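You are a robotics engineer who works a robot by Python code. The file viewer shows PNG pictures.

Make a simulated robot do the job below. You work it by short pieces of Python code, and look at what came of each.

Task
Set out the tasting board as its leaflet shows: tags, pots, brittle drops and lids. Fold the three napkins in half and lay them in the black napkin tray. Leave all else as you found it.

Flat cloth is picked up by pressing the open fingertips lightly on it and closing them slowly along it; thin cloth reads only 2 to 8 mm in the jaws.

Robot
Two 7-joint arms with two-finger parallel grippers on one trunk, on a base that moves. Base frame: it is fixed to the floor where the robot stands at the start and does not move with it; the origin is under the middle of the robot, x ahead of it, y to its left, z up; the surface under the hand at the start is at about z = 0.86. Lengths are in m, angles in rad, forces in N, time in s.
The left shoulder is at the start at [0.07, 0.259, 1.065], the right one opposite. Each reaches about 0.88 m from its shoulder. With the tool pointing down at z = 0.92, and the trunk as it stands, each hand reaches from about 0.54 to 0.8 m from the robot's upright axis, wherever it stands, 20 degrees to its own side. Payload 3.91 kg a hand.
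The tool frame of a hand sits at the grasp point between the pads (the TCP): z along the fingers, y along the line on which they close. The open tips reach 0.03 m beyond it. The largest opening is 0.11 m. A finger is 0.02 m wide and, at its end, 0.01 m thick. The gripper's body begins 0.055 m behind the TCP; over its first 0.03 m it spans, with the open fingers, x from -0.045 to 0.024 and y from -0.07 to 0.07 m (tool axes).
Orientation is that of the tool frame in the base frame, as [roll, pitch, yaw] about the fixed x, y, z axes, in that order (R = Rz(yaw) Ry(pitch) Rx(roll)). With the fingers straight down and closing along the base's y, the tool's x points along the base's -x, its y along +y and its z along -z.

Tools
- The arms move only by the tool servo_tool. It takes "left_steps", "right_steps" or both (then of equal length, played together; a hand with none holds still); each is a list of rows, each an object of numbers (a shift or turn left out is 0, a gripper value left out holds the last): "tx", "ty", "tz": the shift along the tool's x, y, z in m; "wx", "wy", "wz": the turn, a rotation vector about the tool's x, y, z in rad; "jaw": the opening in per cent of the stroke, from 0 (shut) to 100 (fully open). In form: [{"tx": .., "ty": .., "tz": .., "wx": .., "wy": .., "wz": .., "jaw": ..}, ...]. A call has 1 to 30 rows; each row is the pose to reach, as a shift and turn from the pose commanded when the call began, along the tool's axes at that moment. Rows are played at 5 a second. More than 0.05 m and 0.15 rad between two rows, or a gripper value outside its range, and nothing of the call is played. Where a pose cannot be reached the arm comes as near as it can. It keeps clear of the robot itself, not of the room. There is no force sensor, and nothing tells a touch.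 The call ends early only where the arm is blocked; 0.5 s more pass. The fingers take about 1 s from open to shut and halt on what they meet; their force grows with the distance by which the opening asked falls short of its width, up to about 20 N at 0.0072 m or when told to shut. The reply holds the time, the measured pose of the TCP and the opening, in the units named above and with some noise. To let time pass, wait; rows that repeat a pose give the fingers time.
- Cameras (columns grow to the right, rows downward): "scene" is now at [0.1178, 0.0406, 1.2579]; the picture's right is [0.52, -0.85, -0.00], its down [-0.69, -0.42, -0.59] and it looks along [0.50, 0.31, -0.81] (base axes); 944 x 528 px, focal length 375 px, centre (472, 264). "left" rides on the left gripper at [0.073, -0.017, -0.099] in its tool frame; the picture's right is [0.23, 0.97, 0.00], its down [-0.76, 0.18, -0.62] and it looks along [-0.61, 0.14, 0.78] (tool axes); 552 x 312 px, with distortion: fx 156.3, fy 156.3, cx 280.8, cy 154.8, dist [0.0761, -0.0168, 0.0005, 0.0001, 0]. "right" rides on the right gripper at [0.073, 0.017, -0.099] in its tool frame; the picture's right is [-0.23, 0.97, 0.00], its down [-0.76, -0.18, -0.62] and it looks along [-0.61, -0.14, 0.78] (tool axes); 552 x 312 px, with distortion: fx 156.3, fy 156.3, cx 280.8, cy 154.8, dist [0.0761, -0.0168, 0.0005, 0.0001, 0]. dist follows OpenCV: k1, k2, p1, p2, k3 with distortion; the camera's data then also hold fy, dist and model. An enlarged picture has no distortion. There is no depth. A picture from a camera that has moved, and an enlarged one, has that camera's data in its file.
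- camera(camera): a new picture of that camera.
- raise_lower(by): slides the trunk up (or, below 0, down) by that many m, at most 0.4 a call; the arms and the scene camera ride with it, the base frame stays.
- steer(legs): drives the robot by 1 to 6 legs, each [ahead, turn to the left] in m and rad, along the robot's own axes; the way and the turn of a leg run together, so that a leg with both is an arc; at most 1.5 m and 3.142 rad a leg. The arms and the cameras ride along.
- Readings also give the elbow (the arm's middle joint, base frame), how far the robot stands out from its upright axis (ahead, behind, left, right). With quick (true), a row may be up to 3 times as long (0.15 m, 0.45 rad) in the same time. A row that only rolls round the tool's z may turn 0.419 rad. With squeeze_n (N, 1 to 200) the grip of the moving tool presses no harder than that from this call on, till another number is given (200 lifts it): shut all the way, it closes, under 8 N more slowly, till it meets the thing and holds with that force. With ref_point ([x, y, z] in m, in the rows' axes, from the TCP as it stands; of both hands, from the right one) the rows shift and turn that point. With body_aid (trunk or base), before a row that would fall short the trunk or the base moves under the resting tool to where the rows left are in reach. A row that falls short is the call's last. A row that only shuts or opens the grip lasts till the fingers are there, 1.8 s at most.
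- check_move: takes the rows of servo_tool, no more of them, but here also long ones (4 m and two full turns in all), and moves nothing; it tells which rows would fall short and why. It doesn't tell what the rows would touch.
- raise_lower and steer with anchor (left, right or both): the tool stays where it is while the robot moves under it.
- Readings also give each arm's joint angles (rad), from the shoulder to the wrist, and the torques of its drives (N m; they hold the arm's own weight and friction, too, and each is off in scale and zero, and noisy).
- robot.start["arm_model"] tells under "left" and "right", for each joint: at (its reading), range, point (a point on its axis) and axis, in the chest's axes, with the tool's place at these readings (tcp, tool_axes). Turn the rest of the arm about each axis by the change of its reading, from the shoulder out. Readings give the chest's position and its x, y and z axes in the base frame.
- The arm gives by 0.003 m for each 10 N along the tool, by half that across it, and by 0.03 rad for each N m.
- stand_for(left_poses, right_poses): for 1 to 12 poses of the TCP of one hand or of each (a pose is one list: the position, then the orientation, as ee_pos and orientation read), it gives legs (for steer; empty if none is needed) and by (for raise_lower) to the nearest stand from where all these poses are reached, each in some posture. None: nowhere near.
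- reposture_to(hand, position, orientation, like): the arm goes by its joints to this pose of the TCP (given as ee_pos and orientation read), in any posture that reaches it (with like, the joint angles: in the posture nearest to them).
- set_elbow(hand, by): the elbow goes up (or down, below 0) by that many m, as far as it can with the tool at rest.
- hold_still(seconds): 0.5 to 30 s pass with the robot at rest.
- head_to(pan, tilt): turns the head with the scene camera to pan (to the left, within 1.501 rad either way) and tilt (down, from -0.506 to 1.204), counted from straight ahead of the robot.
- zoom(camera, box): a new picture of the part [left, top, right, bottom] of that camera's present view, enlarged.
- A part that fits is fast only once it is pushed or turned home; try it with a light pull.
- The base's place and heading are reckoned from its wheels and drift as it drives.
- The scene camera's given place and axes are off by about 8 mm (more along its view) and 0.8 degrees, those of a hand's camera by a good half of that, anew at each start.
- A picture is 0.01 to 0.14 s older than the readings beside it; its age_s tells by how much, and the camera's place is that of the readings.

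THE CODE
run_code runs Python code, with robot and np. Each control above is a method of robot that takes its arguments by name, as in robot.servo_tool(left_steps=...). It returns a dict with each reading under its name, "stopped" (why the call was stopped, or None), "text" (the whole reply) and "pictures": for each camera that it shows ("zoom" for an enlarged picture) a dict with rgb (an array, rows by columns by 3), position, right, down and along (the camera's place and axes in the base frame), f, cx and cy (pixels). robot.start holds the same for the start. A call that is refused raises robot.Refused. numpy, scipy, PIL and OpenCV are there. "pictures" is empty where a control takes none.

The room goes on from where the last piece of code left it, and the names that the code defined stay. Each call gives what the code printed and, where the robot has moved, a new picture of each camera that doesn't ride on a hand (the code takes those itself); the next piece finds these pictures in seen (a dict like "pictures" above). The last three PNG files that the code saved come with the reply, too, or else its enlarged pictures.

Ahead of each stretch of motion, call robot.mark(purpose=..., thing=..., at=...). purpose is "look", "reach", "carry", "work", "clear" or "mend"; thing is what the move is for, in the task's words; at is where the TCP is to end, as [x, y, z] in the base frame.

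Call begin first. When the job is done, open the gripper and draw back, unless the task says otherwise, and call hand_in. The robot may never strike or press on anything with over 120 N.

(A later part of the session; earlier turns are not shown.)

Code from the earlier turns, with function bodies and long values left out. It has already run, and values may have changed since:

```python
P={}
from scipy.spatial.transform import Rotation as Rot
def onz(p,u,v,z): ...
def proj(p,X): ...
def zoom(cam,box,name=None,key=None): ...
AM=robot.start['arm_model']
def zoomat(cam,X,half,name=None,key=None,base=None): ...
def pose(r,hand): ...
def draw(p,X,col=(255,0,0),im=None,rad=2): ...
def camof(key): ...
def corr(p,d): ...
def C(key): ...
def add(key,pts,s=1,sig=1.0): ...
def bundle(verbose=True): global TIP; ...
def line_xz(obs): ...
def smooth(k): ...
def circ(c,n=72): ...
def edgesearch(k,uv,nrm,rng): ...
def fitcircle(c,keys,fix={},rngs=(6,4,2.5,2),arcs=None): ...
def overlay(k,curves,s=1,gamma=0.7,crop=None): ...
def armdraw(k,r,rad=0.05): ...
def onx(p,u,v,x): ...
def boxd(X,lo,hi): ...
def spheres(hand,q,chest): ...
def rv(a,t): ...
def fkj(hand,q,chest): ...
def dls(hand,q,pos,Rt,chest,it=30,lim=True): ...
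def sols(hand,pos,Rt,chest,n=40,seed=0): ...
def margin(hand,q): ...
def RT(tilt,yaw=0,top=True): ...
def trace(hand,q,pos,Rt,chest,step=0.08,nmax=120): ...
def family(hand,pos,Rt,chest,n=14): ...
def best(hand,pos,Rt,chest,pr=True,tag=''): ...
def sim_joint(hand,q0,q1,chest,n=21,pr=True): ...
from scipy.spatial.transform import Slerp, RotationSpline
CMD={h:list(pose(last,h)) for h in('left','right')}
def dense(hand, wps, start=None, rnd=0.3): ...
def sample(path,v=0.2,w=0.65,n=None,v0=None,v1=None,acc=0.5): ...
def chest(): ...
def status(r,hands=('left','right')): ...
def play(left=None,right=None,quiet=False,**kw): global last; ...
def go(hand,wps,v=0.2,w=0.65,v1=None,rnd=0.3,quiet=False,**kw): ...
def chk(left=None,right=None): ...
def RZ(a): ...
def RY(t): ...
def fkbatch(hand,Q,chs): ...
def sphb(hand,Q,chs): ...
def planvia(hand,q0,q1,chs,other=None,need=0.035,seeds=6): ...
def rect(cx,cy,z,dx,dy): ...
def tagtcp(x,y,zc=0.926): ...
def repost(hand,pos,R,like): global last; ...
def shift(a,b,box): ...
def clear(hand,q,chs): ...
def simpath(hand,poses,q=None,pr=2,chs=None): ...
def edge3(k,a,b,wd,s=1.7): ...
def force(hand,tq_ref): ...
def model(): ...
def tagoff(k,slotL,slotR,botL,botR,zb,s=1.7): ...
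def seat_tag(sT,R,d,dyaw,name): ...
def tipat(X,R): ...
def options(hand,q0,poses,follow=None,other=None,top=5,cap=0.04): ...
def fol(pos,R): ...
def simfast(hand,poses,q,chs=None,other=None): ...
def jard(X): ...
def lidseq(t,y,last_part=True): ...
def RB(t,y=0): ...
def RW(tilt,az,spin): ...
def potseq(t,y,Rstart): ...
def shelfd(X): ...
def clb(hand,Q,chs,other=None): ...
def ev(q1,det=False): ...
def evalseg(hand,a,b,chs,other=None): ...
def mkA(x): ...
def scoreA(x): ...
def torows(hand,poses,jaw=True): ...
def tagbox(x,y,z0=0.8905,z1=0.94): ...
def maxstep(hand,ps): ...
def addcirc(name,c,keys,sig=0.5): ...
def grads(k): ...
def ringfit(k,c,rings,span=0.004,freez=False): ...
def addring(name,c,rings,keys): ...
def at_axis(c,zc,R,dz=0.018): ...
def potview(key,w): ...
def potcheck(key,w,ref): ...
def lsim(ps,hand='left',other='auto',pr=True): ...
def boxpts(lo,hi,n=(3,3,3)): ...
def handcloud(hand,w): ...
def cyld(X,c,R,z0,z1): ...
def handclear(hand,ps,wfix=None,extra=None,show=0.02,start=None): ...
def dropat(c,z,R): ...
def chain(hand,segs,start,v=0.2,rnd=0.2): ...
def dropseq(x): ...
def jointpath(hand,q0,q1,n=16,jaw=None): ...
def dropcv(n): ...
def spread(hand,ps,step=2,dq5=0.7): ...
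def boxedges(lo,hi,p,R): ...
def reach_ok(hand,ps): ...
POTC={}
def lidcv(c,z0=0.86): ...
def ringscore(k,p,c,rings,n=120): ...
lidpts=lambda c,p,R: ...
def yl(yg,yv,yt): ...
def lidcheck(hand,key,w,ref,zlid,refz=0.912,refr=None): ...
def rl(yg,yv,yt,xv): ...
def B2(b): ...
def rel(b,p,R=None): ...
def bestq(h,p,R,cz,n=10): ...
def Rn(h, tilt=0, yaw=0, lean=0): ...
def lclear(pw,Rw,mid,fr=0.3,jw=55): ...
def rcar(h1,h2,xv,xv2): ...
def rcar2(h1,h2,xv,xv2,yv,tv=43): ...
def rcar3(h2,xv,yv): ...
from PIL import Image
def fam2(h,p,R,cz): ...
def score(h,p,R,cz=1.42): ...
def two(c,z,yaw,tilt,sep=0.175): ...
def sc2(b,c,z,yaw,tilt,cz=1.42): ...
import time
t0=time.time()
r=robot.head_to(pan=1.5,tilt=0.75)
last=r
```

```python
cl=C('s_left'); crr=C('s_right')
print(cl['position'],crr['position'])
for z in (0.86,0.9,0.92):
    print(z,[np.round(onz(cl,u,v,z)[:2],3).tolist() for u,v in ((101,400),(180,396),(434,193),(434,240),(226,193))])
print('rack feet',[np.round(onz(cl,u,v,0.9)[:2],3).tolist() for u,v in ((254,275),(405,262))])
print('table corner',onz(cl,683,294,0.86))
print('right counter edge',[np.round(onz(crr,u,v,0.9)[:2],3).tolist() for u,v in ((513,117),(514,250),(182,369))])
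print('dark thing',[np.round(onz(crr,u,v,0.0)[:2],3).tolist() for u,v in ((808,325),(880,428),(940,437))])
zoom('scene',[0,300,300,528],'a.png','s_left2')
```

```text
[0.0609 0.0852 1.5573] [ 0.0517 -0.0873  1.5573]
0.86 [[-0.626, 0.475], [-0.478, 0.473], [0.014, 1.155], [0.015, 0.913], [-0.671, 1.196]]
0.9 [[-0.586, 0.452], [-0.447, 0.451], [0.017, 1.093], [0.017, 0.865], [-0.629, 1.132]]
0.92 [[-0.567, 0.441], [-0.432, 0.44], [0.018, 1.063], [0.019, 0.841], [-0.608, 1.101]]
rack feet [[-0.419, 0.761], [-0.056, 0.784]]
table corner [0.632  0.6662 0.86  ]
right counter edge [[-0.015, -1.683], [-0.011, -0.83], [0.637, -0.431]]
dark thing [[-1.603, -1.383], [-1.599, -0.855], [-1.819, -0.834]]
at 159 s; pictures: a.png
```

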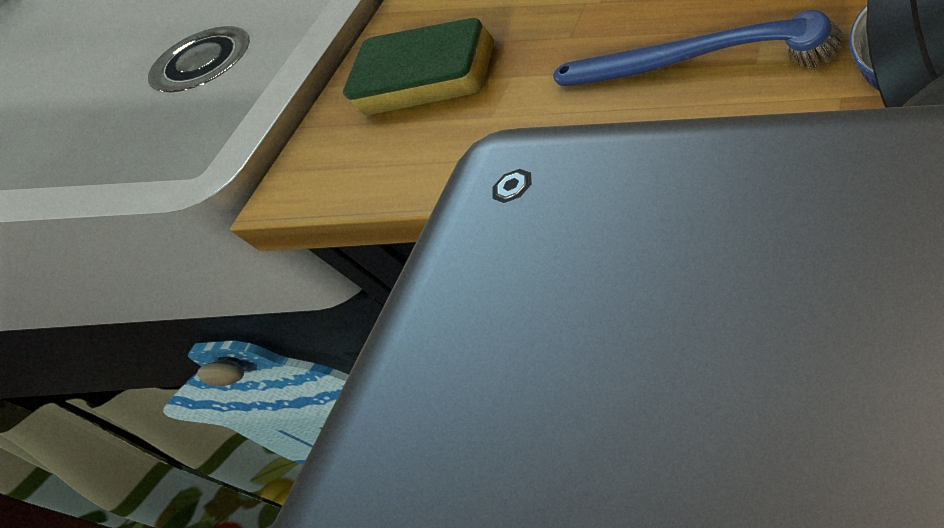

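```python
print({k:v for k,v in robot.start.items() if k in('stands out','chest position','left_ee_pos','right_ee_pos','left_elbow','right_elbow')})
res=[]; t0=time.time()
for bx in (-0.2,-0.15,-0.1):
  for by in (0,0.04):
    for ps_ in (45,52,60):
      for cz in (1.34,1.42):
        b=(bx,by,np.radians(ps_))
        s1=max((min(sc2(b,(0.24,0.615),1.02,90,t,cz)),t) for t in (30,45))
        s2=max((min(sc2(b,(0.24,0.51),0.895,90,t,cz)),t) for t in (30,45))
        res.append((round(min(s1[0],s2[0]),2),bx,by,ps_,cz,np.round(s1,2).tolist(),np.round(s2,2).tolist()))
res.sort(reverse=True)
for r_ in res[:30]: print(r_)
print(time.time()-t0)
```

```text
{'left_ee_pos': [0.2865, 0.1345, 1.1114], 'left_elbow': [0.308, 0.386, 1.332], 'right_ee_pos': [0.3595, -0.142, 1.1069], 'right_elbow': [0.301, -0.386, 1.339], 'stands out': [0.41, 0.28, 0.46, 0.44], 'chest position': [0.0001, -0.001, 1.0649]}
(np.float64(0.41), -0.1, 0, 60, 1.42, [0.49, 45.0], [0.41, 45.0])
(np.float64(0.39), -0.1, 0.04, 60, 1.42, [0.39, 45.0], [0.4, 30.0])
(np.float64(0.36), -0.15, 0.04, 52, 1.42, [0.36, 45.0], [0.41, 30.0])
(np.float64(0.33), -0.1, 0, 52, 1.42, [0.33, 45.0], [0.5, 45.0])
(np.float64(0.33), -0.15, 0, 60, 1.34, [0.37, 45.0], [0.33, 45.0])
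(np.float64(0.31), -0.2, 0, 52, 1.34, [0.31, 45.0], [0.36, 45.0])
(np.float64(0.28), -0.1, 0.04, 52, 1.42, [0.28, 45.0], [0.47, 30.0])
(np.float64(0.28), -0.1, 0, 60, 1.34, [0.28, 45.0], [0.35, 30.0])
(np.float64(0.27), -0.2, 0.04, 52, 1.42, [0.41, 45.0], [0.27, 30.0])
(np.float64(0.26), -0.15, 0.04, 60, 1.34, [0.26, 45.0], [0.31, 45.0])
(np.float64(0.25), -0.15, 0.04, 60, 1.42, [0.37, 45.0], [0.25, 30.0])
(np.float64(0.25), -0.15, 0, 60, 1.42, [0.37, 45.0], [0.25, 30.0])
(np.float64(0.25), -0.15, 0, 52, 1.34, [0.25, 45.0], [0.34, 30.0])
(np.float64(0.24), -0.2, 0.04, 52, 1.34, [0.24, 45.0], [0.32, 45.0])
(np.float64(0.23), -0.15, 0.04, 45, 1.42, [0.23, 45.0], [0.42, 45.0])
(np.float64(0.22), -0.1, 0.04, 45, 1.42, [0.22, 45.0], [0.37, 30.0])
(np.float64(0.22), -0.15, 0, 52, 1.42, [0.22, 45.0], [0.43, 45.0])
(np.float64(0.19), -0.1, 0.04, 60, 1.34, [0.19, 45.0], [0.27, 30.0])
(np.float64(0.19), -0.1, 0, 52, 1.34, [0.19, 45.0], [0.27, 30.0])
(np.float64(0.16), -0.15, 0.04, 52, 1.34, [0.16, 45.0], [0.26, 30.0])
(np.float64(0.16), -0.2, 0.04, 45, 1.34, [0.16, 45.0], [0.27, 30.0])
(np.float64(0.16), -0.2, 0, 60, 1.34, [0.24, 45.0], [0.16, 45.0])
(np.float64(0.15), -0.2, 0.04, 60, 1.34, [0.24, 45.0], [0.15, 45.0])
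(np.float64(0.13), -0.1, 0, 45, 1.34, [0.13, 45.0], [0.22, 30.0])
(np.float64(0.1), -0.1, 0.04, 52, 1.34, [0.1, 45.0], [0.2, 30.0])
(np.float64(0.09), -0.15, 0.04, 45, 1.34, [0.09, 45.0], [0.2, 30.0])
(np.float64(0.05), -0.2, 0.04, 60, 1.42, [0.2, 45.0], [0.05, 30.0])
(np.float64(0.04), -0.1, 0.04, 45, 1.34, [0.04, 45.0], [0.15, 30.0])
(np.float64(0.04), -0.15, 0, 45, 1.34, [0.04, 45.0], [0.26, 30.0])
(-1, -0.1, 0, 45, 1.42, [-1, 45], [0.34, 45.0])
8.005191802978516
at 159 s; pictures: none, as the robot has not moved
```

```python
X=np.array([[-0.07,0.55,0.95],[-0.07,0.55,1.1],[-0.2,0.55,1.0]])
hits=[]
for k,p in list(P.items())+[('start_'+k,v) for k,v in robot.start['pictures'].items()]:
    try:
        d=(X-np.array(p['position']))@np.array(p['along']); uv=proj(p,X); H,W_=p['rgb'].shape[:2]
        ins=(d>0.1)&(uv[:,0]>0)&(uv[:,0]<W_)&(uv[:,1]>0)&(uv[:,1]<H)
        ang=d/np.linalg.norm(X-np.array(p['position']),axis=1)
        if (ins&(ang>0.4)).any(): hits.append((k,np.round(uv).tolist(),np.round(p['position'],2)))
    except Exception as e: pass
for h in hits: print(h)
zoom('scene',[300,170,660,370],'a.png','s_left3')
```

```text
('s_left', [[391.0, 331.0], [378.0, 276.0], [317.0, 318.0]], array([0.06, 0.09, 1.55]))
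('s_left2', [[906.0, 71.0], [876.0, -55.0], [734.0, 42.0]], array([0.06, 0.09, 1.55]))
at 159 s; pictures: a.png
```

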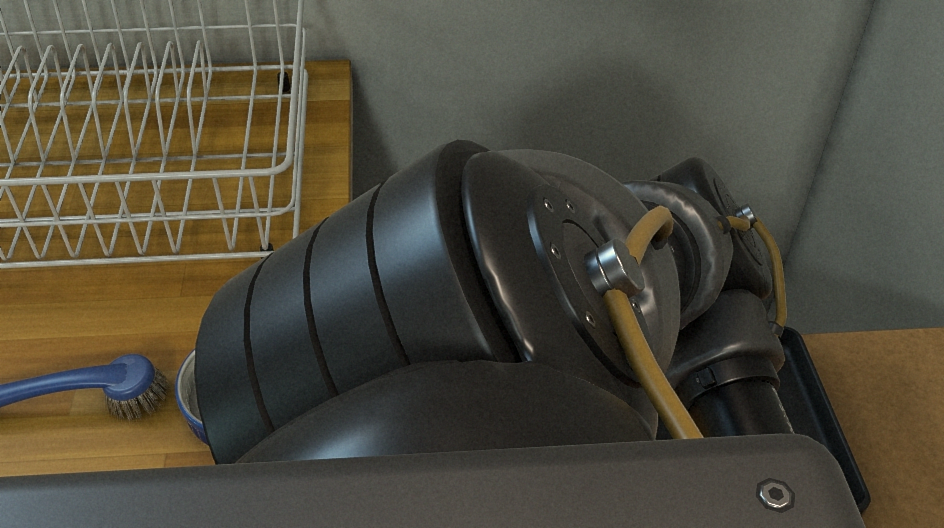

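```python
q=np.array(last['left_joint angles']); F=np.array(trace('left',q,*pose(last,'left'),chest(),step=0.15))
pts=fkbatch('left',F,chest())[2]
for f,p in zip(F[::2],pts[::2]): print(np.round(f,2),np.round(p[3],3),'%.2f'%margin('left',f))
def arc(b,s,th):
    if abs(th)<1e-6: d=np.array([s,0])
    else: d=s/th*np.array([np.sin(th),1-np.cos(th)])
    c,sn=np.cos(b[2]),np.sin(b[2]); return (b[0]+c*d[0]-sn*d[1],b[1]+sn*d[0]+c*d[1],b[2]+th)
for s_ in (-0.22,-0.25,-0.28):
    for th in (16,22,28):
        b=arc((0,-0.003,0),s_,np.radians(th))
        print(s_,th,np.round(b[:2],3),[(np.round(sc2(b,(0.213,0.2875),0.888,0,0,cz),2).tolist(),np.round(sc2(b,(0.213,0.2875),1.02,15,35,cz),2).tolist()) for cz in (1.39,1.42)])
```

```text
[ 0.99  0.77 -2.11  2.29  1.4  -1.63 -0.8 ] [0.305 0.502 1.167] 0.06
[ 0.86  0.81 -1.91  2.29  1.24 -1.62 -0.8 ] [0.277 0.514 1.148] 0.23
[ 0.72  0.84 -1.69  2.29  1.09 -1.62 -0.79] [0.249 0.519 1.129] 0.23
[ 0.57  0.84 -1.48  2.29  0.93 -1.62 -0.78] [0.223 0.52  1.11 ] 0.23
[ 0.43  0.82 -1.26  2.29  0.78 -1.62 -0.77] [0.196 0.516 1.09 ] 0.22
[ 0.3   0.78 -1.05  2.29  0.62 -1.62 -0.76] [0.17  0.507 1.069] 0.22
[ 0.18  0.72 -0.85  2.29  0.44 -1.62 -0.75] [0.143 0.491 1.048] 0.22
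[ 0.08  0.64 -0.66  2.29  0.26 -1.61 -0.74] [0.119 0.469 1.027] 0.22
[-0.    0.53 -0.47  2.29  0.06 -1.61 -0.73] [0.097 0.439 1.007] 0.22
[-0.06  0.41 -0.3   2.29 -0.15 -1.61 -0.72] [0.08  0.403 0.989] 0.22
[-0.09  0.28 -0.14  2.29 -0.36 -1.62 -0.7 ] [0.069 0.361 0.974] 0.22
[-0.09  0.15  0.02  2.29 -0.58 -1.62 -0.69] [0.066 0.316 0.964] 0.22
[-0.08  0.01  0.17  2.29 -0.8  -1.62 -0.68] [0.071 0.269 0.96 ] 0.22
[-0.04 -0.12  0.32  2.29 -1.01 -1.62 -0.67] [0.083 0.224 0.962] 0.23
[ 0.01 -0.24  0.49  2.29 -1.22 -1.62 -0.66] [0.102 0.182 0.97 ] 0.16
[ 0.09 -0.36  0.66  2.29 -1.43 -1.63 -0.65] [0.127 0.146 0.982] 0.04
-0.22 16 [-0.217 -0.034] [([0.22, 0.04], [0.38, 0.28]), ([0.31, 0.05], [0.45, 0.29])]
-0.22 22 [-0.215 -0.045] [([0.26, 0.14], [0.41, 0.24]), ([0.52, 0.13], [0.36, 0.32])]
-0.22 28 [-0.211 -0.056] [([0.35, 0.24], [0.41, 0.19]), ([0.48, 0.23], [0.64, 0.27])]
-0.25 16 [-0.247 -0.038] [([0.26, 0.03], [0.42, 0.27]), ([0.51, 0.02], [0.39, 0.28])]
-0.25 22 [-0.244 -0.05 ] [([0.5, 0.11], [0.43, 0.3]), ([0.51, 0.11], [0.65, 0.35])]
-0.25 28 [-0.24  -0.063] [([0.46, 0.22], [0.32, 0.25]), ([0.47, 0.21], [0.71, 0.32])]
-0.28 16 [-0.276 -0.042] [([0.48, 0.01], [0.44, 0.25]), ([0.51, -1.0], [0.65, 0.27])]
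-0.28 22 [-0.273 -0.056] [([0.48, 0.1], [0.36, 0.33]), ([0.5, 0.08], [0.72, 0.34])]
-0.28 28 [-0.269 -0.07 ] [([0.43, 0.19], [0.68, 0.31]), ([0.4, 0.18], [0.73, 0.38])]
at 159 s; pictures: none, as the robot has not moved
```

```python
robot.mark(purpose='reach',thing='grey napkin',at=[0.213,0.375,0.95])
r=robot.steer(legs=[[-0.23,float(np.radians(28))]]); last=r
print(r['text'][:1500])
r=robot.raise_lower(by=0.075); last=r
r=robot.head_to(pan=0.1,tilt=0.95); last=r
print({k:last[k] for k in ['trunk travel left (down, up)', 'robot x, y, heading', 'stands out', 'chest position', 'chest axes','left_ee_pos','right_ee_pos','left_joint angles','right_joint angles']})
```

```text
time_s: 161.5
left_ee_pos: [0.0186, 0.3978, 0.9499]
left_orientation: [2.531, 0.002, 2.337]
left_gripper_width: 0.0607
left_joint angles: [0.648, 0.84, -1.583, 2.29, 1.004, -1.623, -0.782]
left_joint torques: [10.26, 5.38, 3.85, 2.51, 0.42, 0.32, -0.01]
left_elbow: [-0.267, 0.515, 1.12]
right_ee_pos: [0.0867, 0.2081, 0.9783]
right_orientation: [-3.138, -0.749, 0.712]
right_gripper_width: 0.044
right_joint angles: [0.524, -0.014, -1.21, 1.955, -0.698, -1.808, -1.436]
right_joint torques: [9.5, -5.25, 2.96, 5.69, 0.74, 0.13, -0.02]
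right_elbow: [0.12, -0.125, 1.018]
trunk travel left (down, up): [-0.85, 0.09]
robot x, y, heading: [-0.2245, -0.058, 0.502]
stands out: [0.48, 0.28, 0.59, 0.32]
chest position: [-0.2234, -0.055, 1.3397]
chest axes: [[0.8772, 0.4801, -0.0007], [-0.4801, 0.8772, -0.0001], [0.0006, 0.0004, 1.0]]
head pan, tilt: [1.501, 0.75]
{'trunk travel left (down, up)': [-0.925, 0.015], 'robot x, y, heading': [-0.2245, -0.058, 0.502], 'stands out': [0.48, 0.28, 0.59, 0.32], 'chest position': [-0.2241, -0.0553, 1.4142], 'chest axes': [[0.8772, 0.4801, -0.0001], [-0.4801, 0.8772, -0.0002], [0.0, 0.0002, 1.0]], 'left_ee_pos': [0.0183, 0.3978, 1.025], 'right_ee_pos': [0.0861, 0.2082, 1.0534], 'left_joint angles': [0.648, 0.84, -1.581, 2.29, 1.005, -1.625, -0.784], 'right_joint angles': [0.524, -0.016, -1.21, 1.955, -0.695, -1.808, -1.44]}
at 165 s; pictures: scene
```

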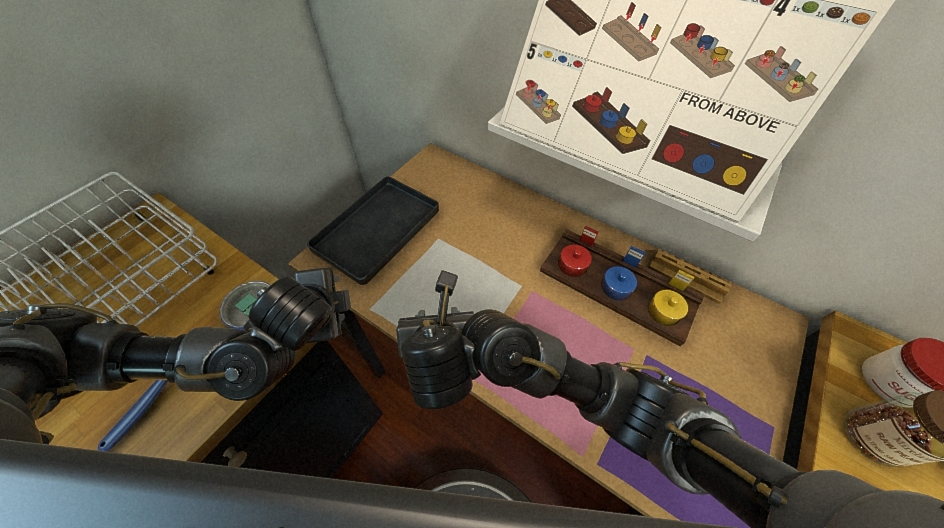

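```python
def resync():
    for h in('left','right'):
        p,R=pose(last,h); CMD[h]=[np.array(p),np.array(R)]
resync()
P['n0']=seen['scene']
zoom('scene',[300,160,560,340],'a.png','n0a'); zoom('scene',[500,215,740,350],'b.png','n0b'); zoom('scene',[440,280,800,500],'c.png','n0c')
for k in('n0a','n0b','n0c'): print(P[k]['rgb'].shape,P[k]['f'],P[k]['cx'],P[k]['cy'])
c=C('n0'); print(c['position'])
for z in (0.1,0.2,0.3): print(z,[np.round(rel(last['robot x, y, heading'],onz(c,u,v,z))[:2],3).tolist() for u,v in ((418,487),(440,474),(470,469),(505,478),(530,500))])
```

```text
(528, 944, 3) 1101.1 595.2 305.1
(528, 944, 3) 1468.1 -106.8 191.6
(528, 944, 3) 900.9 116.8 -38.4
[-0.1144  0.0083  1.6156]
0.1 [[0.217, 0.193], [0.264, 0.122], [0.29, 0.018], [0.274, -0.107], [0.217, -0.196]]
0.2 [[0.211, 0.18], [0.255, 0.115], [0.279, 0.017], [0.265, -0.1], [0.211, -0.182]]
0.3 [[0.205, 0.168], [0.246, 0.107], [0.269, 0.017], [0.255, -0.092], [0.206, -0.169]]
at 165 s; pictures: a.png, b.png, c.png
```

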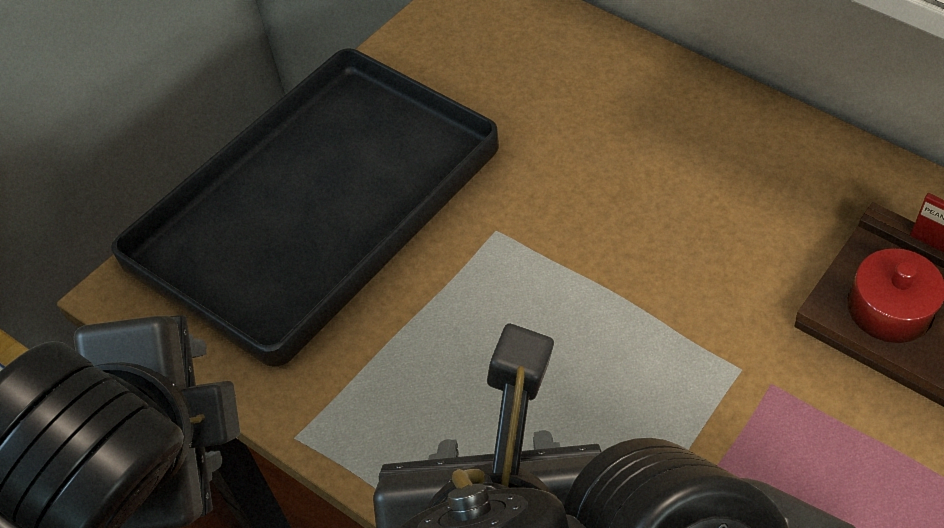

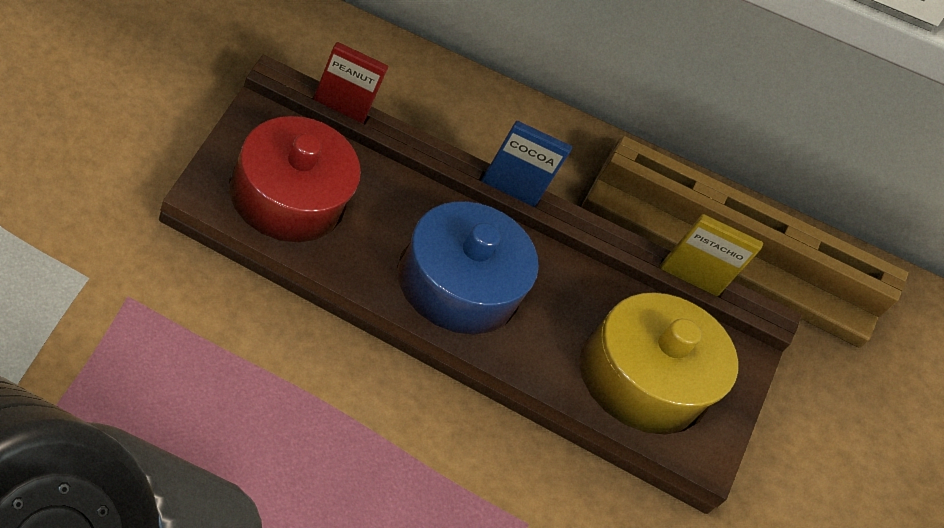

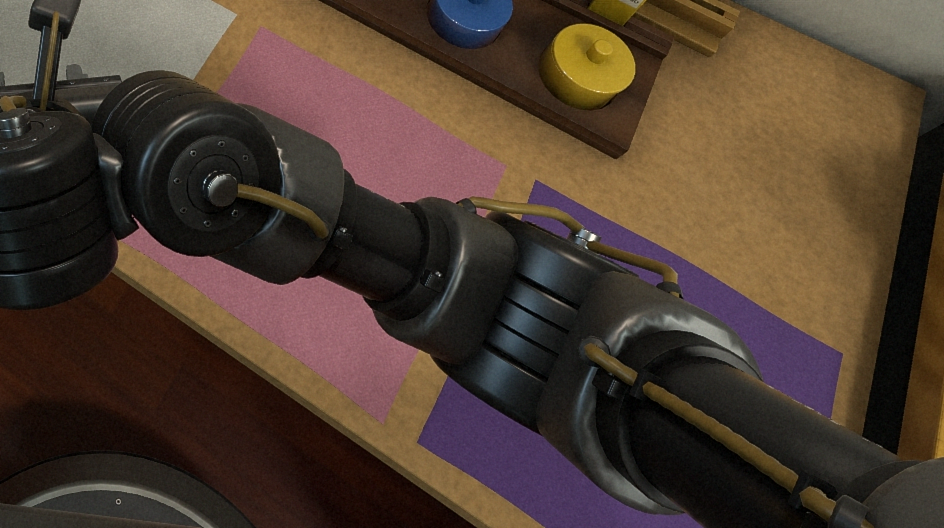

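```python
ca=C('n0a'); cb=C('n0b'); cc=C('n0c')
print('knobs',[np.round(onz(cb,u,v,0.936)[:2]-POTC[k],4).tolist() for (u,v),k in zip(((306,145),(486,235),(685,332)),'LMR')])
print('grey',[np.round(onz(ca,u,v,0.862)[:2],4).tolist() for u,v in ((497,231),(742,370),(295,438),(693,443),(372,486))])
print('pink',[np.round(onz(cc,u,v,0.862)[:2],4).tolist() for u,v in ((261,28),(505,163),(384,422))])
print('purple',[np.round(onz(cc,u,v,0.862)[:2],4).tolist() for u,v in ((537,180),(843,353),(417,441))])
print('table',[np.round(onz(ca,u,v,0.86)[:2],4).tolist() for u,v in ((56,303),(360,515))])
print('tray bottom edge',[np.round(onz(ca,u,v,0.86)[:2],4).tolist() for u,v in ((285,364),(497,151),(268,364))])
for z in(0.88,0.885,0.89): print('tray rim',z,[np.round(onz(ca,u,v,z)[:2],4).tolist() for u,v in ((281,349),(497,134),(265,350),(112,252),(113,242),(341,49),(355,49),(494,122))])
zoomat('right',[0.213,0.2875,0.86],170,'a.png',key='Rn0')
r=robot.camera(camera='left'); P['Ln0']=r['pictures']['left']; Image.fromarray(P['Ln0']['rgb']).resize((1104,624),Image.LANCZOS).save('b.png')
```

```text
knobs [[-0.0048, 0.0039], [-0.004, 0.0053], [-0.0035, 0.0042]]
grey [[0.335, 0.4152], [0.334, 0.1677], [0.0855, 0.419], [0.2558, 0.1656], [0.0886, 0.3439]]
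pink [[0.3342, 0.1409], [0.3362, -0.1045], [0.0862, -0.1041]]
purple [[0.3371, -0.1333], [0.3361, -0.381], [0.0884, -0.1298]]
table [[0.0659, 0.671], [0.0664, 0.3367]]
tray bottom edge [[0.1306, 0.473], [0.4113, 0.4736], [0.1229, 0.4842]]
tray rim 0.88 [[0.1325, 0.473], [0.4139, 0.474], [0.1247, 0.4827], [0.1224, 0.6565], [0.1301, 0.664], [0.4169, 0.6659], [0.4246, 0.6548], [0.4243, 0.4854]]
tray rim 0.885 [[0.1308, 0.4699], [0.4103, 0.4708], [0.123, 0.4795], [0.1208, 0.6521], [0.1285, 0.6595], [0.4133, 0.6614], [0.4209, 0.6504], [0.4206, 0.4821]]
tray rim 0.89 [[0.1292, 0.4667], [0.4067, 0.4677], [0.1214, 0.4763], [0.1192, 0.6477], [0.1268, 0.6551], [0.4097, 0.6569], [0.4173, 0.646], [0.417, 0.4789]]
at 165 s; pictures: a.png, b.png
```

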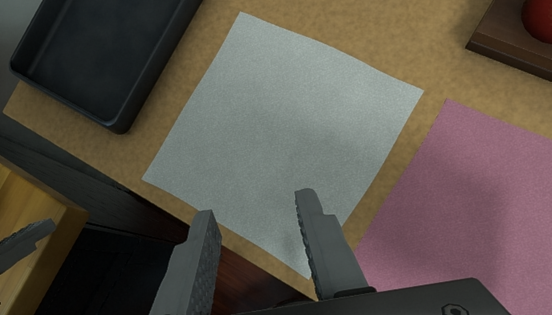

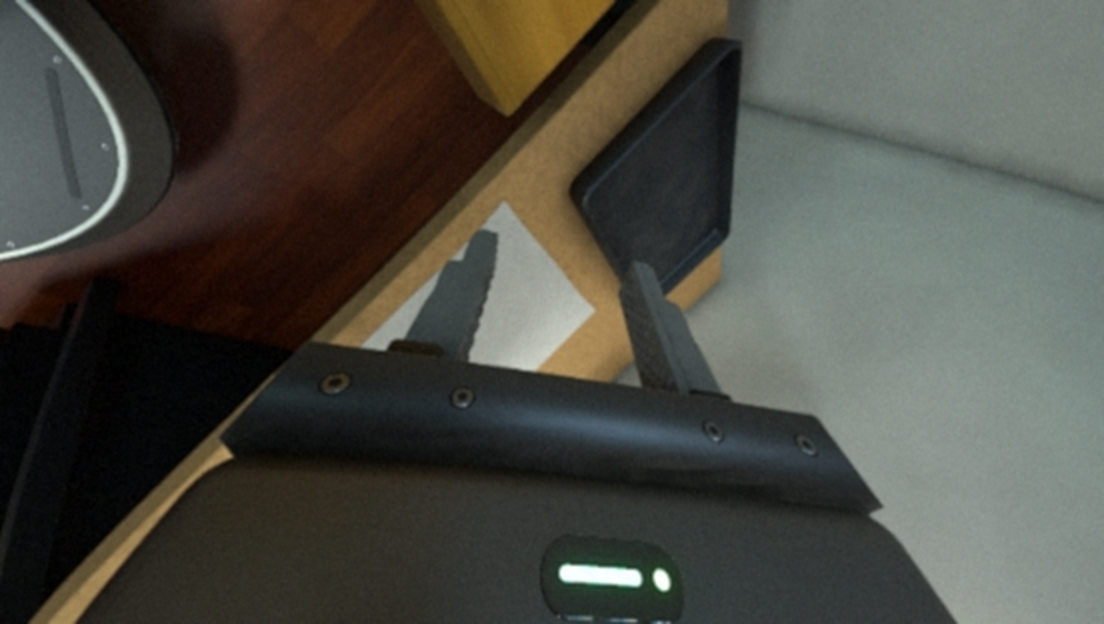

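```python
cr_=C('Rn0')
print('grey R',[np.round(onz(cr_,u,v,0.862)[:2],4).tolist() for u,v in ((240,11.5),(424,90.5),(141.5,179.5),(310,279))])
cl_=C('Ln0')
print('grey L',[np.round(onz(cl_,u/2,v/2,0.862)[:2],4).tolist() for u,v in ((595,310),(504,201))])
def ortho(keys,x0,x1,y0,y1,z=0.862,res=0.0005,name='a.png',gamma=0.8):
    import cv2
    xs=np.arange(x1,x0,-res); ys=np.arange(y1,y0,-res); XX,YY=np.meshgrid(xs,ys,indexing='ij'); pts=np.c_[XX.ravel(),YY.ravel(),np.full(XX.size,z)]
    ims=[]
    for k in keys:
        p=C(k); uv=proj(p,pts).astype(np.float32); d=(pts-p['position'])@p['along']; uv[d<0.01]=-10
        im=cv2.remap(np.ascontiguousarray(p['rgb']).astype(np.uint8),uv[:,0].reshape(XX.shape)-0.5,uv[:,1].reshape(XX.shape)-0.5,cv2.INTER_CUBIC)
        im=(255*(im/255.)**gamma).astype(np.uint8)
        for x in np.arange(np.ceil(x0/0.05)*0.05,x1,0.05):
            r_=int((x1-x)/res); cv2.putText(im,'%.2f'%x,(2,r_-2),0,0.4,(0,255,255),1)
            for y in np.arange(np.ceil(y0/0.05)*0.05,y1,0.05):
                c_=int((y1-y)/res); cv2.drawMarker(im,(c_,r_),(0,255,255),cv2.MARKER_CROSS,7,1)
        for y in np.arange(np.ceil(y0/0.05)*0.05,y1,0.05): cv2.putText(im,'%.2f'%y,(int((y1-y)/res)+2,12),0,0.4,(0,255,255),1)
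        ims.append(im)
    Image.fromarray(np.hstack(ims)).save(name)
ortho(['n0a','Rn0'],0.05,0.37,0.13,0.45)
ortho(['n0a','Ln0'],0.09,0.45,0.44,0.69,z=0.885,name='b.png',gamma=0.5)
```

```text
grey R [[0.3329, 0.4128], [0.3321, 0.1658], [0.0845, 0.4159], [0.0842, 0.1676]]
grey L [[0.3327, 0.4159], [0.0849, 0.4193]]
at 165 s; pictures: a.png, b.png
```

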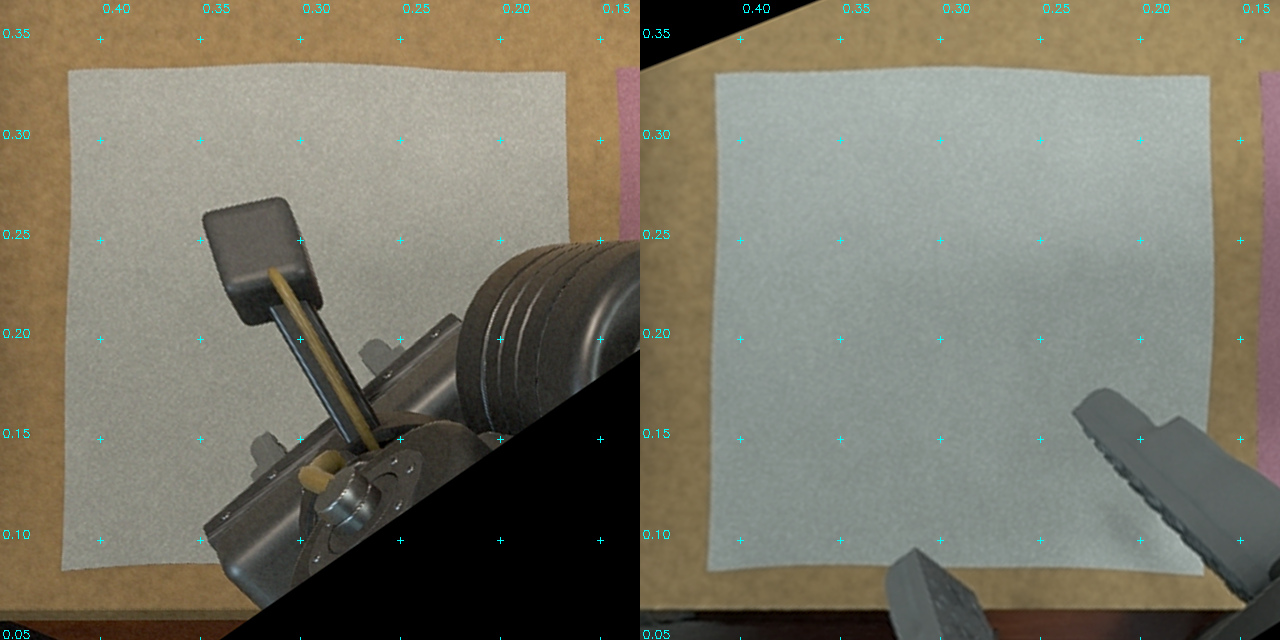

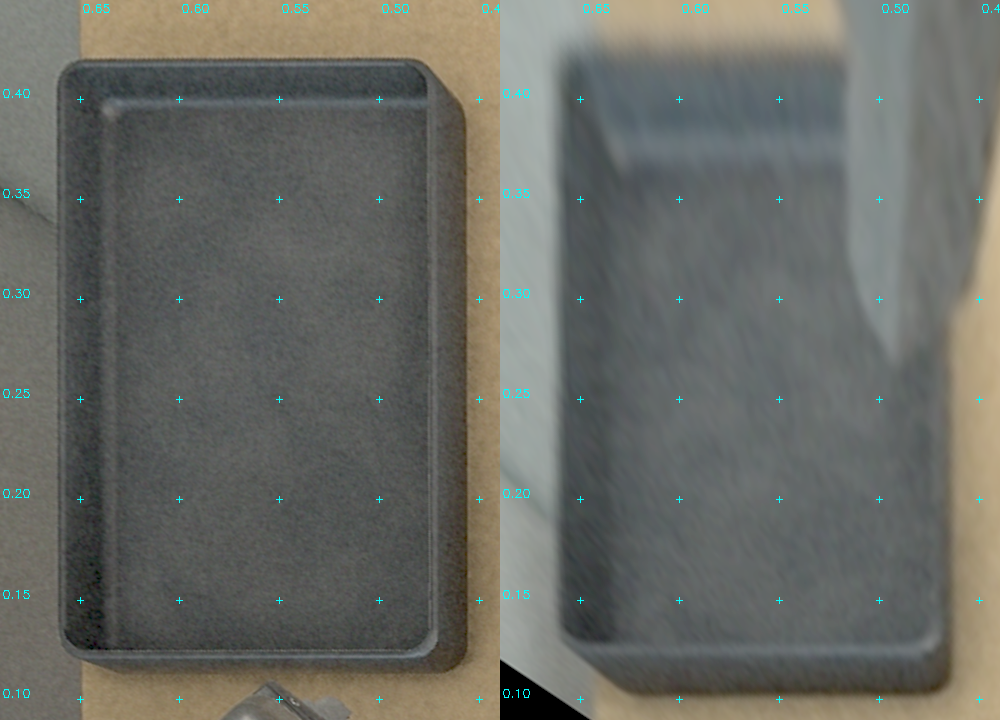

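```python
def bnow():
    c=np.array(last['chest position']); ax=np.array(last['chest axes'][0]); return (c[0],c[1],np.arctan2(ax[1],ax[0]))
def relps(ps,b): return [(*rel(b,p,R),j) for p,R,j in ps]
def qnow(h): return np.array(last[h+'_joint angles'])
ENV={'shelf':shelfd,'jars':jard,'lcounter':lambda X:boxd(X,np.array([-1.5,0.45,0.5]),np.array([0.017,1.1,0.9])),
     'rack':lambda X:boxd(X,np.array([-0.47,0.69,0.9]),np.array([0.0,1.05,1.04])),'bowl':lambda X:boxd(X,np.array([-0.14,0.52,0.9]),np.array([0.0,0.67,0.98])),
     'board':lambda X:boxd(X,np.array([0.39,-0.19,0.86]),np.array([0.6,0.155,0.94]))}
def sim2(L,R_,b=None,q0=None,cz=None,pr=True):
    b=bnow() if b is None else b; cz=chest()[2] if cz is None else cz; chs=np.array([0,0,cz]); out={}; S={}; okall=True; info={}
    t,Rb=B2(b)
    for h,ps in(('left',L),('right',R_)):
        q=qnow(h) if q0 is None else q0[h]; Q=[q]; ok=True
        for p,R,j in relps(ps,b):
            q,ok=dls(h,q,p,R,chs,15); Q.append(q)
            if not ok: break
        Q=np.array(Q); out[h]=Q; okall&=ok
        X,r=sphb(h,Q,chs)[2:]; S[h]=(X,r); lo,hi=np.array(AM[h]['range']).T; M=np.minimum(Q-lo,hi-Q)
        cb=(boxd(X,chs+[-0.15,-0.17,-0.13],chs+[0.135,0.17,0.1])-r)[:,5:].min(); Xw=X@Rb.T+t
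        env={k:float((f(Xw)-r).min()) for k,f in ENV.items()}; env['table']=float((Xw[...,2]-r-0.86)[:,:14].min())
        info[h]=dict(ok=ok,m=M.min(),cb=cb,env=min(env.values()),jump=np.abs(np.diff(Q,axis=0)).max())
        if pr: print(h,'ok' if ok else 'FAIL@%d'%(len(Q)-1),len(ps),'m %.2f(j%d)'%(M.min(),M.min(0).argmin()+1),'body %.3f'%cb,{k:round(v,3) for k,v in env.items() if v<0.08},'jump %.2f'%info[h]['jump'],np.round(Q[-1],2))
    n=min(len(out['left']),len(out['right'])); (Xa,ra),(Xb,rb)=S['left'],S['right']
    d=(np.linalg.norm(Xa[:n,:,None]-Xb[:n,None],axis=-1)-ra[None,:,None]-rb[None,None]).min()
    if pr: print('   arms apart %.3f'%d)
    info['apart']=d; info['ok']=okall
    return out,info
def sync(pl,pr_,**kw):
    n=max(len(sample(pl,**kw)),len(sample(pr_,**kw))); return sample(pl,n=n,**kw),sample(pr_,n=n,**kw)
NAP={'grey':(0.2095,0.291,0.0)}; SEP=0.18; JO=52
def approach(c,yaw,zh=0.912,v=0.22,w=0.75):
    T=two(c,zh,yaw,0,SEP); paths={}
    for h in T:
        p,R=T[h]; p0,R0_=CMD[h]
        Rmid=Slerp([0,1],Rot.from_matrix([R0_,R]))(0.8).as_matrix()
        pm=p0+(p-p0)*0.85; pm[2]=zh+0.035
        paths[h]=dense(h,[(pm,Rmid,JO),(p,R,JO)],rnd=0.4)
    return sync(paths['left'],paths['right'],v=v,w=w)
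L_,R_=approach(NAP['grey'][:2],0)
o,inf=sim2(L_,R_)
print(np.round(o['left'],2)); print(np.round(o['right'],2))
```

```text
left ok 18 m 0.00(j5) body 0.173 {} jump 0.25 [ 0.63 -0.17 -0.25  0.93  1.07 -1.58 -2.84]
right ok 18 m 0.13(j6) body 0.115 {} jump 0.08 [ 0.42 -0.25 -0.54  1.21  0.1  -1.7  -0.58]
   arms apart -0.014
[[ 0.65  0.84 -1.58  2.29  1.   -1.62 -0.78]
 [ 0.62  0.81 -1.54  2.27  1.09 -1.63 -0.91]
 [ 0.58  0.76 -1.47  2.23  1.2  -1.66 -1.11]
 [ 0.54  0.7  -1.38  2.18  1.32 -1.69 -1.34]
 [ 0.5   0.62 -1.27  2.11  1.42 -1.74 -1.59]
 [ 0.48  0.54 -1.16  2.02  1.47 -1.78 -1.8 ]
 [ 0.45  0.47 -1.04  1.94  1.46 -1.81 -1.96]
 [ 0.45  0.4  -0.96  1.85  1.47 -1.84 -2.12]
 [ 0.45  0.33 -0.89  1.76  1.46 -1.86 -2.26]
 [ 0.46  0.26 -0.82  1.66  1.45 -1.88 -2.39]
 [ 0.48  0.19 -0.75  1.55  1.43 -1.87 -2.5 ]
 [ 0.5   0.11 -0.67  1.44  1.4  -1.86 -2.61]
 [ 0.53  0.04 -0.59  1.32  1.36 -1.82 -2.71]
 [ 0.55 -0.03 -0.5   1.22  1.3  -1.77 -2.78]
 [ 0.57 -0.08 -0.41  1.13  1.24 -1.71 -2.82]
 [ 0.58 -0.12 -0.35  1.06  1.18 -1.66 -2.84]
 [ 0.6  -0.14 -0.3   1.    1.13 -1.62 -2.84]
 [ 0.62 -0.16 -0.27  0.96  1.09 -1.6  -2.84]
 [ 0.63 -0.17 -0.25  0.93  1.07 -1.58 -2.84]]
[[ 0.52 -0.02 -1.21  1.96 -0.7  -1.81 -1.44]
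 [ 0.53 -0.02 -1.21  1.93 -0.67 -1.82 -1.39]
 [ 0.53 -0.03 -1.21  1.9  -0.63 -1.84 -1.31]
 [ 0.52 -0.03 -1.19  1.85 -0.59 -1.85 -1.23]
 [ 0.52 -0.04 -1.18  1.81 -0.54 -1.86 -1.15]
 [ 0.51 -0.05 -1.15  1.77 -0.49 -1.87 -1.09]
 [ 0.5  -0.07 -1.12  1.72 -0.43 -1.87 -1.02]
 [ 0.49 -0.08 -1.09  1.67 -0.38 -1.87 -0.97]
 [ 0.48 -0.09 -1.05  1.63 -0.33 -1.87 -0.92]
 [ 0.47 -0.1  -1.    1.58 -0.28 -1.86 -0.87]
 [ 0.46 -0.12 -0.95  1.54 -0.23 -1.85 -0.82]
 [ 0.45 -0.14 -0.9   1.49 -0.17 -1.84 -0.78]
 [ 0.45 -0.15 -0.84  1.44 -0.12 -1.82 -0.74]
 [ 0.44 -0.17 -0.78  1.4  -0.07 -1.81 -0.7 ]
 [ 0.43 -0.19 -0.72  1.35 -0.02 -1.78 -0.67]
 [ 0.43 -0.21 -0.66  1.3   0.02 -1.75 -0.63]
 [ 0.42 -0.23 -0.6   1.25  0.06 -1.73 -0.6 ]
 [ 0.42 -0.25 -0.56  1.23  0.09 -1.71 -0.59]
 [ 0.42 -0.25 -0.54  1.21  0.1  -1.7  -0.58]]
at 165 s; pictures: none, as the robot has not moved
```

```python
def famsc(h,p,R,cz):
    F=fam2(h,np.array(p),R,cz)
    if F is None: return None
    chs=np.array([0,0,cz]); lo,hi=np.array(AM[h]['range']).T
    m=np.minimum(F-lo,hi-F).min(1); X,r=sphb(h,F,chs)[2:]
    cb=(boxd(X,chs+[-0.15,-0.17,-0.13],chs+[0.135,0.17,0.1])-r)[:,5:].min(1)
    return F,np.minimum(m,cb*6),X,r
def pair(b,c,z,yaw,tilt,cz,full=False):
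    T=two(c,z,yaw,tilt,SEP); A=famsc('left',*rel(b,*T['left']),cz); Bq=famsc('right',*rel(b,*T['right']),cz)
    if A is None or Bq is None: return (-1,None,None,0) if full else -1
    ia=np.where(A[1]>0.03)[0][::2]; ib=np.where(Bq[1]>0.03)[0][::2]
    if len(ia)==0 or len(ib)==0: return (0,None,None,0) if full else 0
    d=(np.linalg.norm(A[2][ia][:,None,:,None]-Bq[2][ib][None,:,None,:],axis=-1)-A[3][:,None]-Bq[3][None]).min((2,3))
    s=np.minimum(np.minimum(A[1][ia][:,None],Bq[1][ib][None]),d*7); i,j=np.unravel_index(s.argmax(),s.shape)
    return (s[i,j],A[0][ia[i]],Bq[0][ib[j]],d[i,j]) if full else s[i,j]
print([np.round(x,2) for x in pair(bnow(),NAP['grey'],0.889,0,0,1.414,True)])
(Xa,ra),(Xb,rb)=[sphb(h,o[h][-1:],np.array([0,0,1.414]))[2:] for h in('left','right')]
d=np.linalg.norm(Xa[0][:,None]-Xb[0][None],axis=-1)-ra[:,None]-rb[None]; i,j=np.unravel_index(d.argmin(),d.shape); print(i,j,Xa[0,i],Xb[0,j])
res=[]; t0=time.time()
for bx in (-0.2,-0.15,-0.1):
  for by in (0.02,0.08):
    for ps_ in (45,52,60,68):
        b=(bx,by,np.radians(ps_)); cz=1.414
        s1=[pair(b,(0.272,0.625),1.02,90,t,cz) for t in (30,45)]
        s2=[pair(b,(0.272,0.52),0.895,90,t,cz) for t in (30,45)]
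        res.append((round(min(max(s1),max(s2)),2),bx,by,ps_,np.round(s1,2).tolist(),np.round(s2,2).tolist()))
res.sort(reverse=True)
for r_ in res[:14]: print(r_)
print(time.time()-t0)
```

```text
[np.float64(0.24), array([ 1.33,  0.11, -2.28,  0.93, -0.82,  0.2 ,  0.49]), array([ 1.12, -0.16, -1.78,  0.85, -1.18, -0.25,  1.51]), np.float64(0.06)]
9 11 [0.5341 0.1206 1.1009] [0.5036 0.0166 1.1018]
(np.float64(0.39), -0.1, 0.02, 52, [-1.0, 0.39], [0.48, 0.47])
(np.float64(0.32), -0.1, 0.02, 60, [0.35, 0.43], [0.32, 0.32])
(np.float64(0.32), -0.15, 0.08, 52, [0.32, 0.34], [0.32, 0.3])
(np.float64(0.31), -0.1, 0.08, 60, [0.31, 0.34], [0.31, 0.29])
(np.float64(0.23), -0.1, 0.08, 52, [0.22, 0.23], [0.41, 0.37])
(np.float64(0.23), -0.15, 0.08, 45, [0.12, 0.23], [0.42, 0.37])
(np.float64(0.23), -0.15, 0.02, 52, [-1.0, 0.23], [0.35, 0.34])
(np.float64(0.17), -0.1, 0.08, 45, [0.16, 0.17], [0.34, 0.27])
(np.float64(0.16), -0.1, 0.08, 68, [0.19, 0.25], [0.16, 0.13])
(np.float64(0.16), -0.2, 0.08, 52, [0.27, 0.31], [0.16, 0.1])
(np.float64(0.16), -0.2, 0.08, 45, [-1.0, 0.16], [0.31, 0.29])
(np.float64(0.15), -0.1, 0.02, 68, [0.18, 0.24], [0.15, 0.13])
(np.float64(0.15), -0.15, 0.08, 60, [0.23, 0.28], [0.15, 0.12])
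(np.float64(0.15), -0.15, 0.02, 60, [0.23, 0.28], [0.15, 0.12])
5.611844301223755
at 165 s; pictures: none, as the robot has not moved
```

```python
def cdense(wps,rnd=0.3):
    # centre path of the crease: wps of (centre xyz, yaw, tilt)
    A=np.array([[*w[0],w[1],w[2]] for w in wps],float); n=len(A)-1; s=np.linspace(0,n,60*n+1)
    X=np.stack([np.interp(s,np.arange(n+1),A[:,i]) for i in range(5)],1)
    for k in range(1,n):
        if rnd<=0: break
        m=(s>k-rnd)&(s<k+rnd); t=((s[m]-(k-rnd))/(2*rnd))[:,None]
        X[m]=(1-t)**2*(A[k]+(A[k-1]-A[k])*rnd)+2*t*(1-t)*A[k]+t**2*(A[k]+(A[k+1]-A[k])*rnd)
    return X
def crows(X,v=0.12,w=0.5,v0=0.04,v1=0.03,acc=0.35,jaw=0,sep=None,tip=0.03):
    # X rows: tip-line centre xyz, yaw, tilt (deg) -> rows for both hands
    sep=SEP if sep is None else sep
    dl=np.linalg.norm(np.diff(X[:,:3],axis=0),axis=1)+np.abs(np.radians(np.diff(X[:,3])))*sep/2*0.7; da=np.radians(np.hypot(np.diff(X[:,3]),np.diff(X[:,4])))
    e=np.maximum(dl,da*v/w)+1e-9; S=np.r_[0,np.cumsum(e)]; Sm=(S[1:]+S[:-1])/2
    vv=np.minimum(v,np.minimum(np.sqrt(v0**2+2*acc*Sm),np.sqrt(v1**2+2*acc*0.6*(S[-1]-Sm)))); T=np.r_[0,np.cumsum(e/vv)]
    n=max(1,int(np.ceil(T[-1]/0.2))); ts=np.linspace(0,T[-1],n+1)[1:]; Y=np.stack([np.interp(ts,T,X[:,i]) for i in range(5)],1)
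    out={'left':[],'right':[]}
    for y in Y:
        TT=two(y[:2],y[2],y[3],y[4],sep)
        for h in out: p,R=TT[h]; out[h].append((p-tip*R[:,2],R,jaw))
    return out['left'],out['right']
def toframe(b_from,b_to,c,yaw):
    # where a thing held at (c,yaw) with the base at b_from is when the base is at b_to
    t,Rb=B2(b_to); return Rb@rel(b_from,c)+t, yaw+np.degrees(b_to[2]-b_from[2])
def fullpath(b1,b2,nap,tilt=38,zc=1.0,tilt2=42):
    ch,yh=toframe(b2,b1,[0.272,0.625,zc],90)
    c0=np.array([nap[0],nap[1],0.86])
    X1=cdense([(c0,nap[2],0),(c0+[0.0,0,0.06],nap[2],12),(c0+(ch-c0)*[0.2,0.2,0.95],nap[2]+(yh-nap[2])*0.2,tilt*0.85),(ch,yh,tilt)])
    L1,R1=crows(X1,v=0.16,w=0.6)
    X2=cdense([([0.272,0.625,zc],90,tilt),([0.272,0.625,0.96],90,tilt),([0.272,0.52,0.872],90,tilt2)])
    L2,R2=crows(X2,v=0.1)
    return relps(L1,b1)+relps(L2,b2),relps(R1,b1)+relps(R2,b2)
def runarm(h,q,ps,cz):
    chs=np.array([0,0,cz]); Q=[q]
    for p,R,j in ps:
        q,ok=dls(h,q,p,R,chs,12); Q.append(q)
        if not ok: return None
    Q=np.array(Q); lo,hi=np.array(AM[h]['range']).T; X,r=sphb(h,Q,chs)[2:]
    cb=(boxd(X,chs+[-0.15,-0.17,-0.13],chs+[0.135,0.17,0.1])-r)[:,5:].min()
    return dict(Q=Q,m=np.minimum(Q-lo,hi-Q).min(),cb=cb,X=X,r=r,jump=np.abs(np.diff(Q,axis=0)).max())
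def search(b1,b2,nap,cz=1.414,step=3,top=3,**kw):
    Lp,Rp=fullpath(b1,b2,nap,**kw); T=two(nap[:2],0.89,nap[2],0,SEP); RS={}
    for h,ps in(('left',Lp),('right',Rp)):
        F=fam2(h,*rel(b1,*T[h]),cz); RS[h]=[]
        if F is None: return []
        for q in F[::step]:
            if margin(h,q)<0.05: continue
            r_=runarm(h,q,ps,cz)
            if r_ is not None: RS[h].append(r_)
    out=[]
    for a in RS['left']:
        for b_ in RS['right']:
            d=(np.linalg.norm(a['X'][::2,:,None]-b_['X'][::2,None],axis=-1)-a['r'][None,:,None]-b_['r'][None,None]).min()
            s=min(a['m'],b_['m'],a['cb']*6,b_['cb']*6,d*7,0.6-max(a['jump'],b_['jump']))
            out.append((s,d,a,b_))
    out.sort(key=lambda x:-x[0]); return out[:top]
def showres(o_):
    s,d,a,b_=o_; print('  s %.2f apart %.3f'%(s,d))
    for k in(a,b_): print('     m %.2f cb %.3f jump %.2f'%(k['m'],k['cb'],k['jump']),np.round(k['Q'][0],2),'->',np.round(k['Q'][-1],2))
b1=bnow(); print(b1); t0=time.time()
for s_,th in ((0.13,24),(0.16,24),(0.16,30),(0.19,27)):
    b2=arc(b1,s_,np.radians(th)); print(s_,th,np.round(b2,3))
    for o_ in search(b1,b2,NAP['grey'],top=2): showres(o_)
print(time.time()-t0)
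```

```text
(np.float64(-0.2241), np.float64(-0.0553), np.float64(0.5007753149396199))
0.13 24 [-0.126  0.029  0.92 ]
  s 0.16 apart 0.080
     m 0.24 cb 0.189 jump 0.20 [ 0.6  -0.02 -0.07  0.95 -0.79 -1.54 -1.21] -> [ 0.7  -0.02 -1.4   1.1   0.07 -1.54  0.26]
     m 0.16 cb 0.181 jump 0.19 [ 0.5  -0.24 -0.39  1.03 -0.78 -1.58  0.17] -> [ 0.8   0.29 -1.14  0.97 -0.45 -0.33 -0.64]
  s 0.16 apart 0.080
     m 0.24 cb 0.185 jump 0.20 [ 0.55 -0.05 -0.07  1.02 -0.53 -1.58 -1.45] -> [ 0.68 -0.03 -1.42  1.08  0.31 -1.53  0.05]
     m 0.16 cb 0.181 jump 0.19 [ 0.5  -0.24 -0.39  1.03 -0.78 -1.58  0.17] -> [ 0.8   0.29 -1.14  0.97 -0.45 -0.33 -0.64]
0.16 24 [-0.104  0.048  0.92 ]
  s 0.16 apart 0.080
     m 0.23 cb 0.187 jump 0.20 [ 0.6  -0.02 -0.07  0.95 -0.79 -1.54 -1.21] -> [ 0.68  0.04 -1.43  1.23 -0.02 -1.62  0.38]
     m 0.16 cb 0.181 jump 0.18 [ 0.5  -0.24 -0.39  1.03 -0.78 -1.58  0.17] -> [ 0.75  0.34 -1.15  1.13 -0.43 -0.42 -0.6 ]
  s 0.16 apart 0.080
     m 0.23 cb 0.183 jump 0.20 [ 0.55 -0.05 -0.07  1.02 -0.53 -1.58 -1.45] -> [ 0.67  0.03 -1.48  1.22  0.23 -1.61  0.17]
     m 0.16 cb 0.181 jump 0.18 [ 0.5  -0.24 -0.39  1.03 -0.78 -1.58  0.17] -> [ 0.75  0.34 -1.15  1.13 -0.43 -0.42 -0.6 ]
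0.16 30 [-0.11   0.054  1.024]
  s 0.16 apart 0.080
     m 0.24 cb 0.187 jump 0.24 [ 0.6  -0.02 -0.07  0.95 -0.79 -1.54 -1.21] -> [ 0.7  -0.1  -1.48  1.09  0.05 -1.55  0.28]
     m 0.16 cb 0.181 jump 0.19 [ 0.5  -0.24 -0.39  1.03 -0.78 -1.58  0.17] -> [ 0.63  0.48 -1.01  1.28 -0.43 -0.48 -0.62]
  s 0.16 apart 0.080
     m 0.24 cb 0.183 jump 0.23 [ 0.55 -0.05 -0.07  1.02 -0.53 -1.58 -1.45] -> [ 0.68 -0.11 -1.51  1.07  0.29 -1.54  0.08]
     m 0.16 cb 0.181 jump 0.19 [ 0.5  -0.24 -0.39  1.03 -0.78 -1.58  0.17] -> [ 0.63  0.48 -1.01  1.28 -0.43 -0.48 -0.62]
0.19 27 [-0.085  0.071  0.972]
  s 0.16 apart 0.080
     m 0.22 cb 0.185 jump 0.21 [ 0.6  -0.02 -0.07  0.95 -0.79 -1.54 -1.21] -> [ 0.67  0.01 -1.48  1.28 -0.08 -1.65  0.45]
     m 0.16 cb 0.181 jump 0.17 [ 0.5  -0.24 -0.39  1.03 -0.78 -1.58  0.17] -> [ 0.63  0.44 -1.08  1.33 -0.41 -0.53 -0.6 ]
  s 0.16 apart 0.080
     m 0.23 cb 0.181 jump 0.21 [ 0.55 -0.05 -0.07  1.02 -0.53 -1.58 -1.45] -> [ 0.67  0.01 -1.54  1.28  0.18 -1.65  0.25]
     m 0.16 cb 0.181 jump 0.17 [ 0.5  -0.24 -0.39  1.03 -0.78 -1.58  0.17] -> [ 0.63  0.44 -1.08  1.33 -0.41 -0.53 -0.6 ]
2.5814778804779053
at 165 s; pictures: none, as the robot has not moved
```

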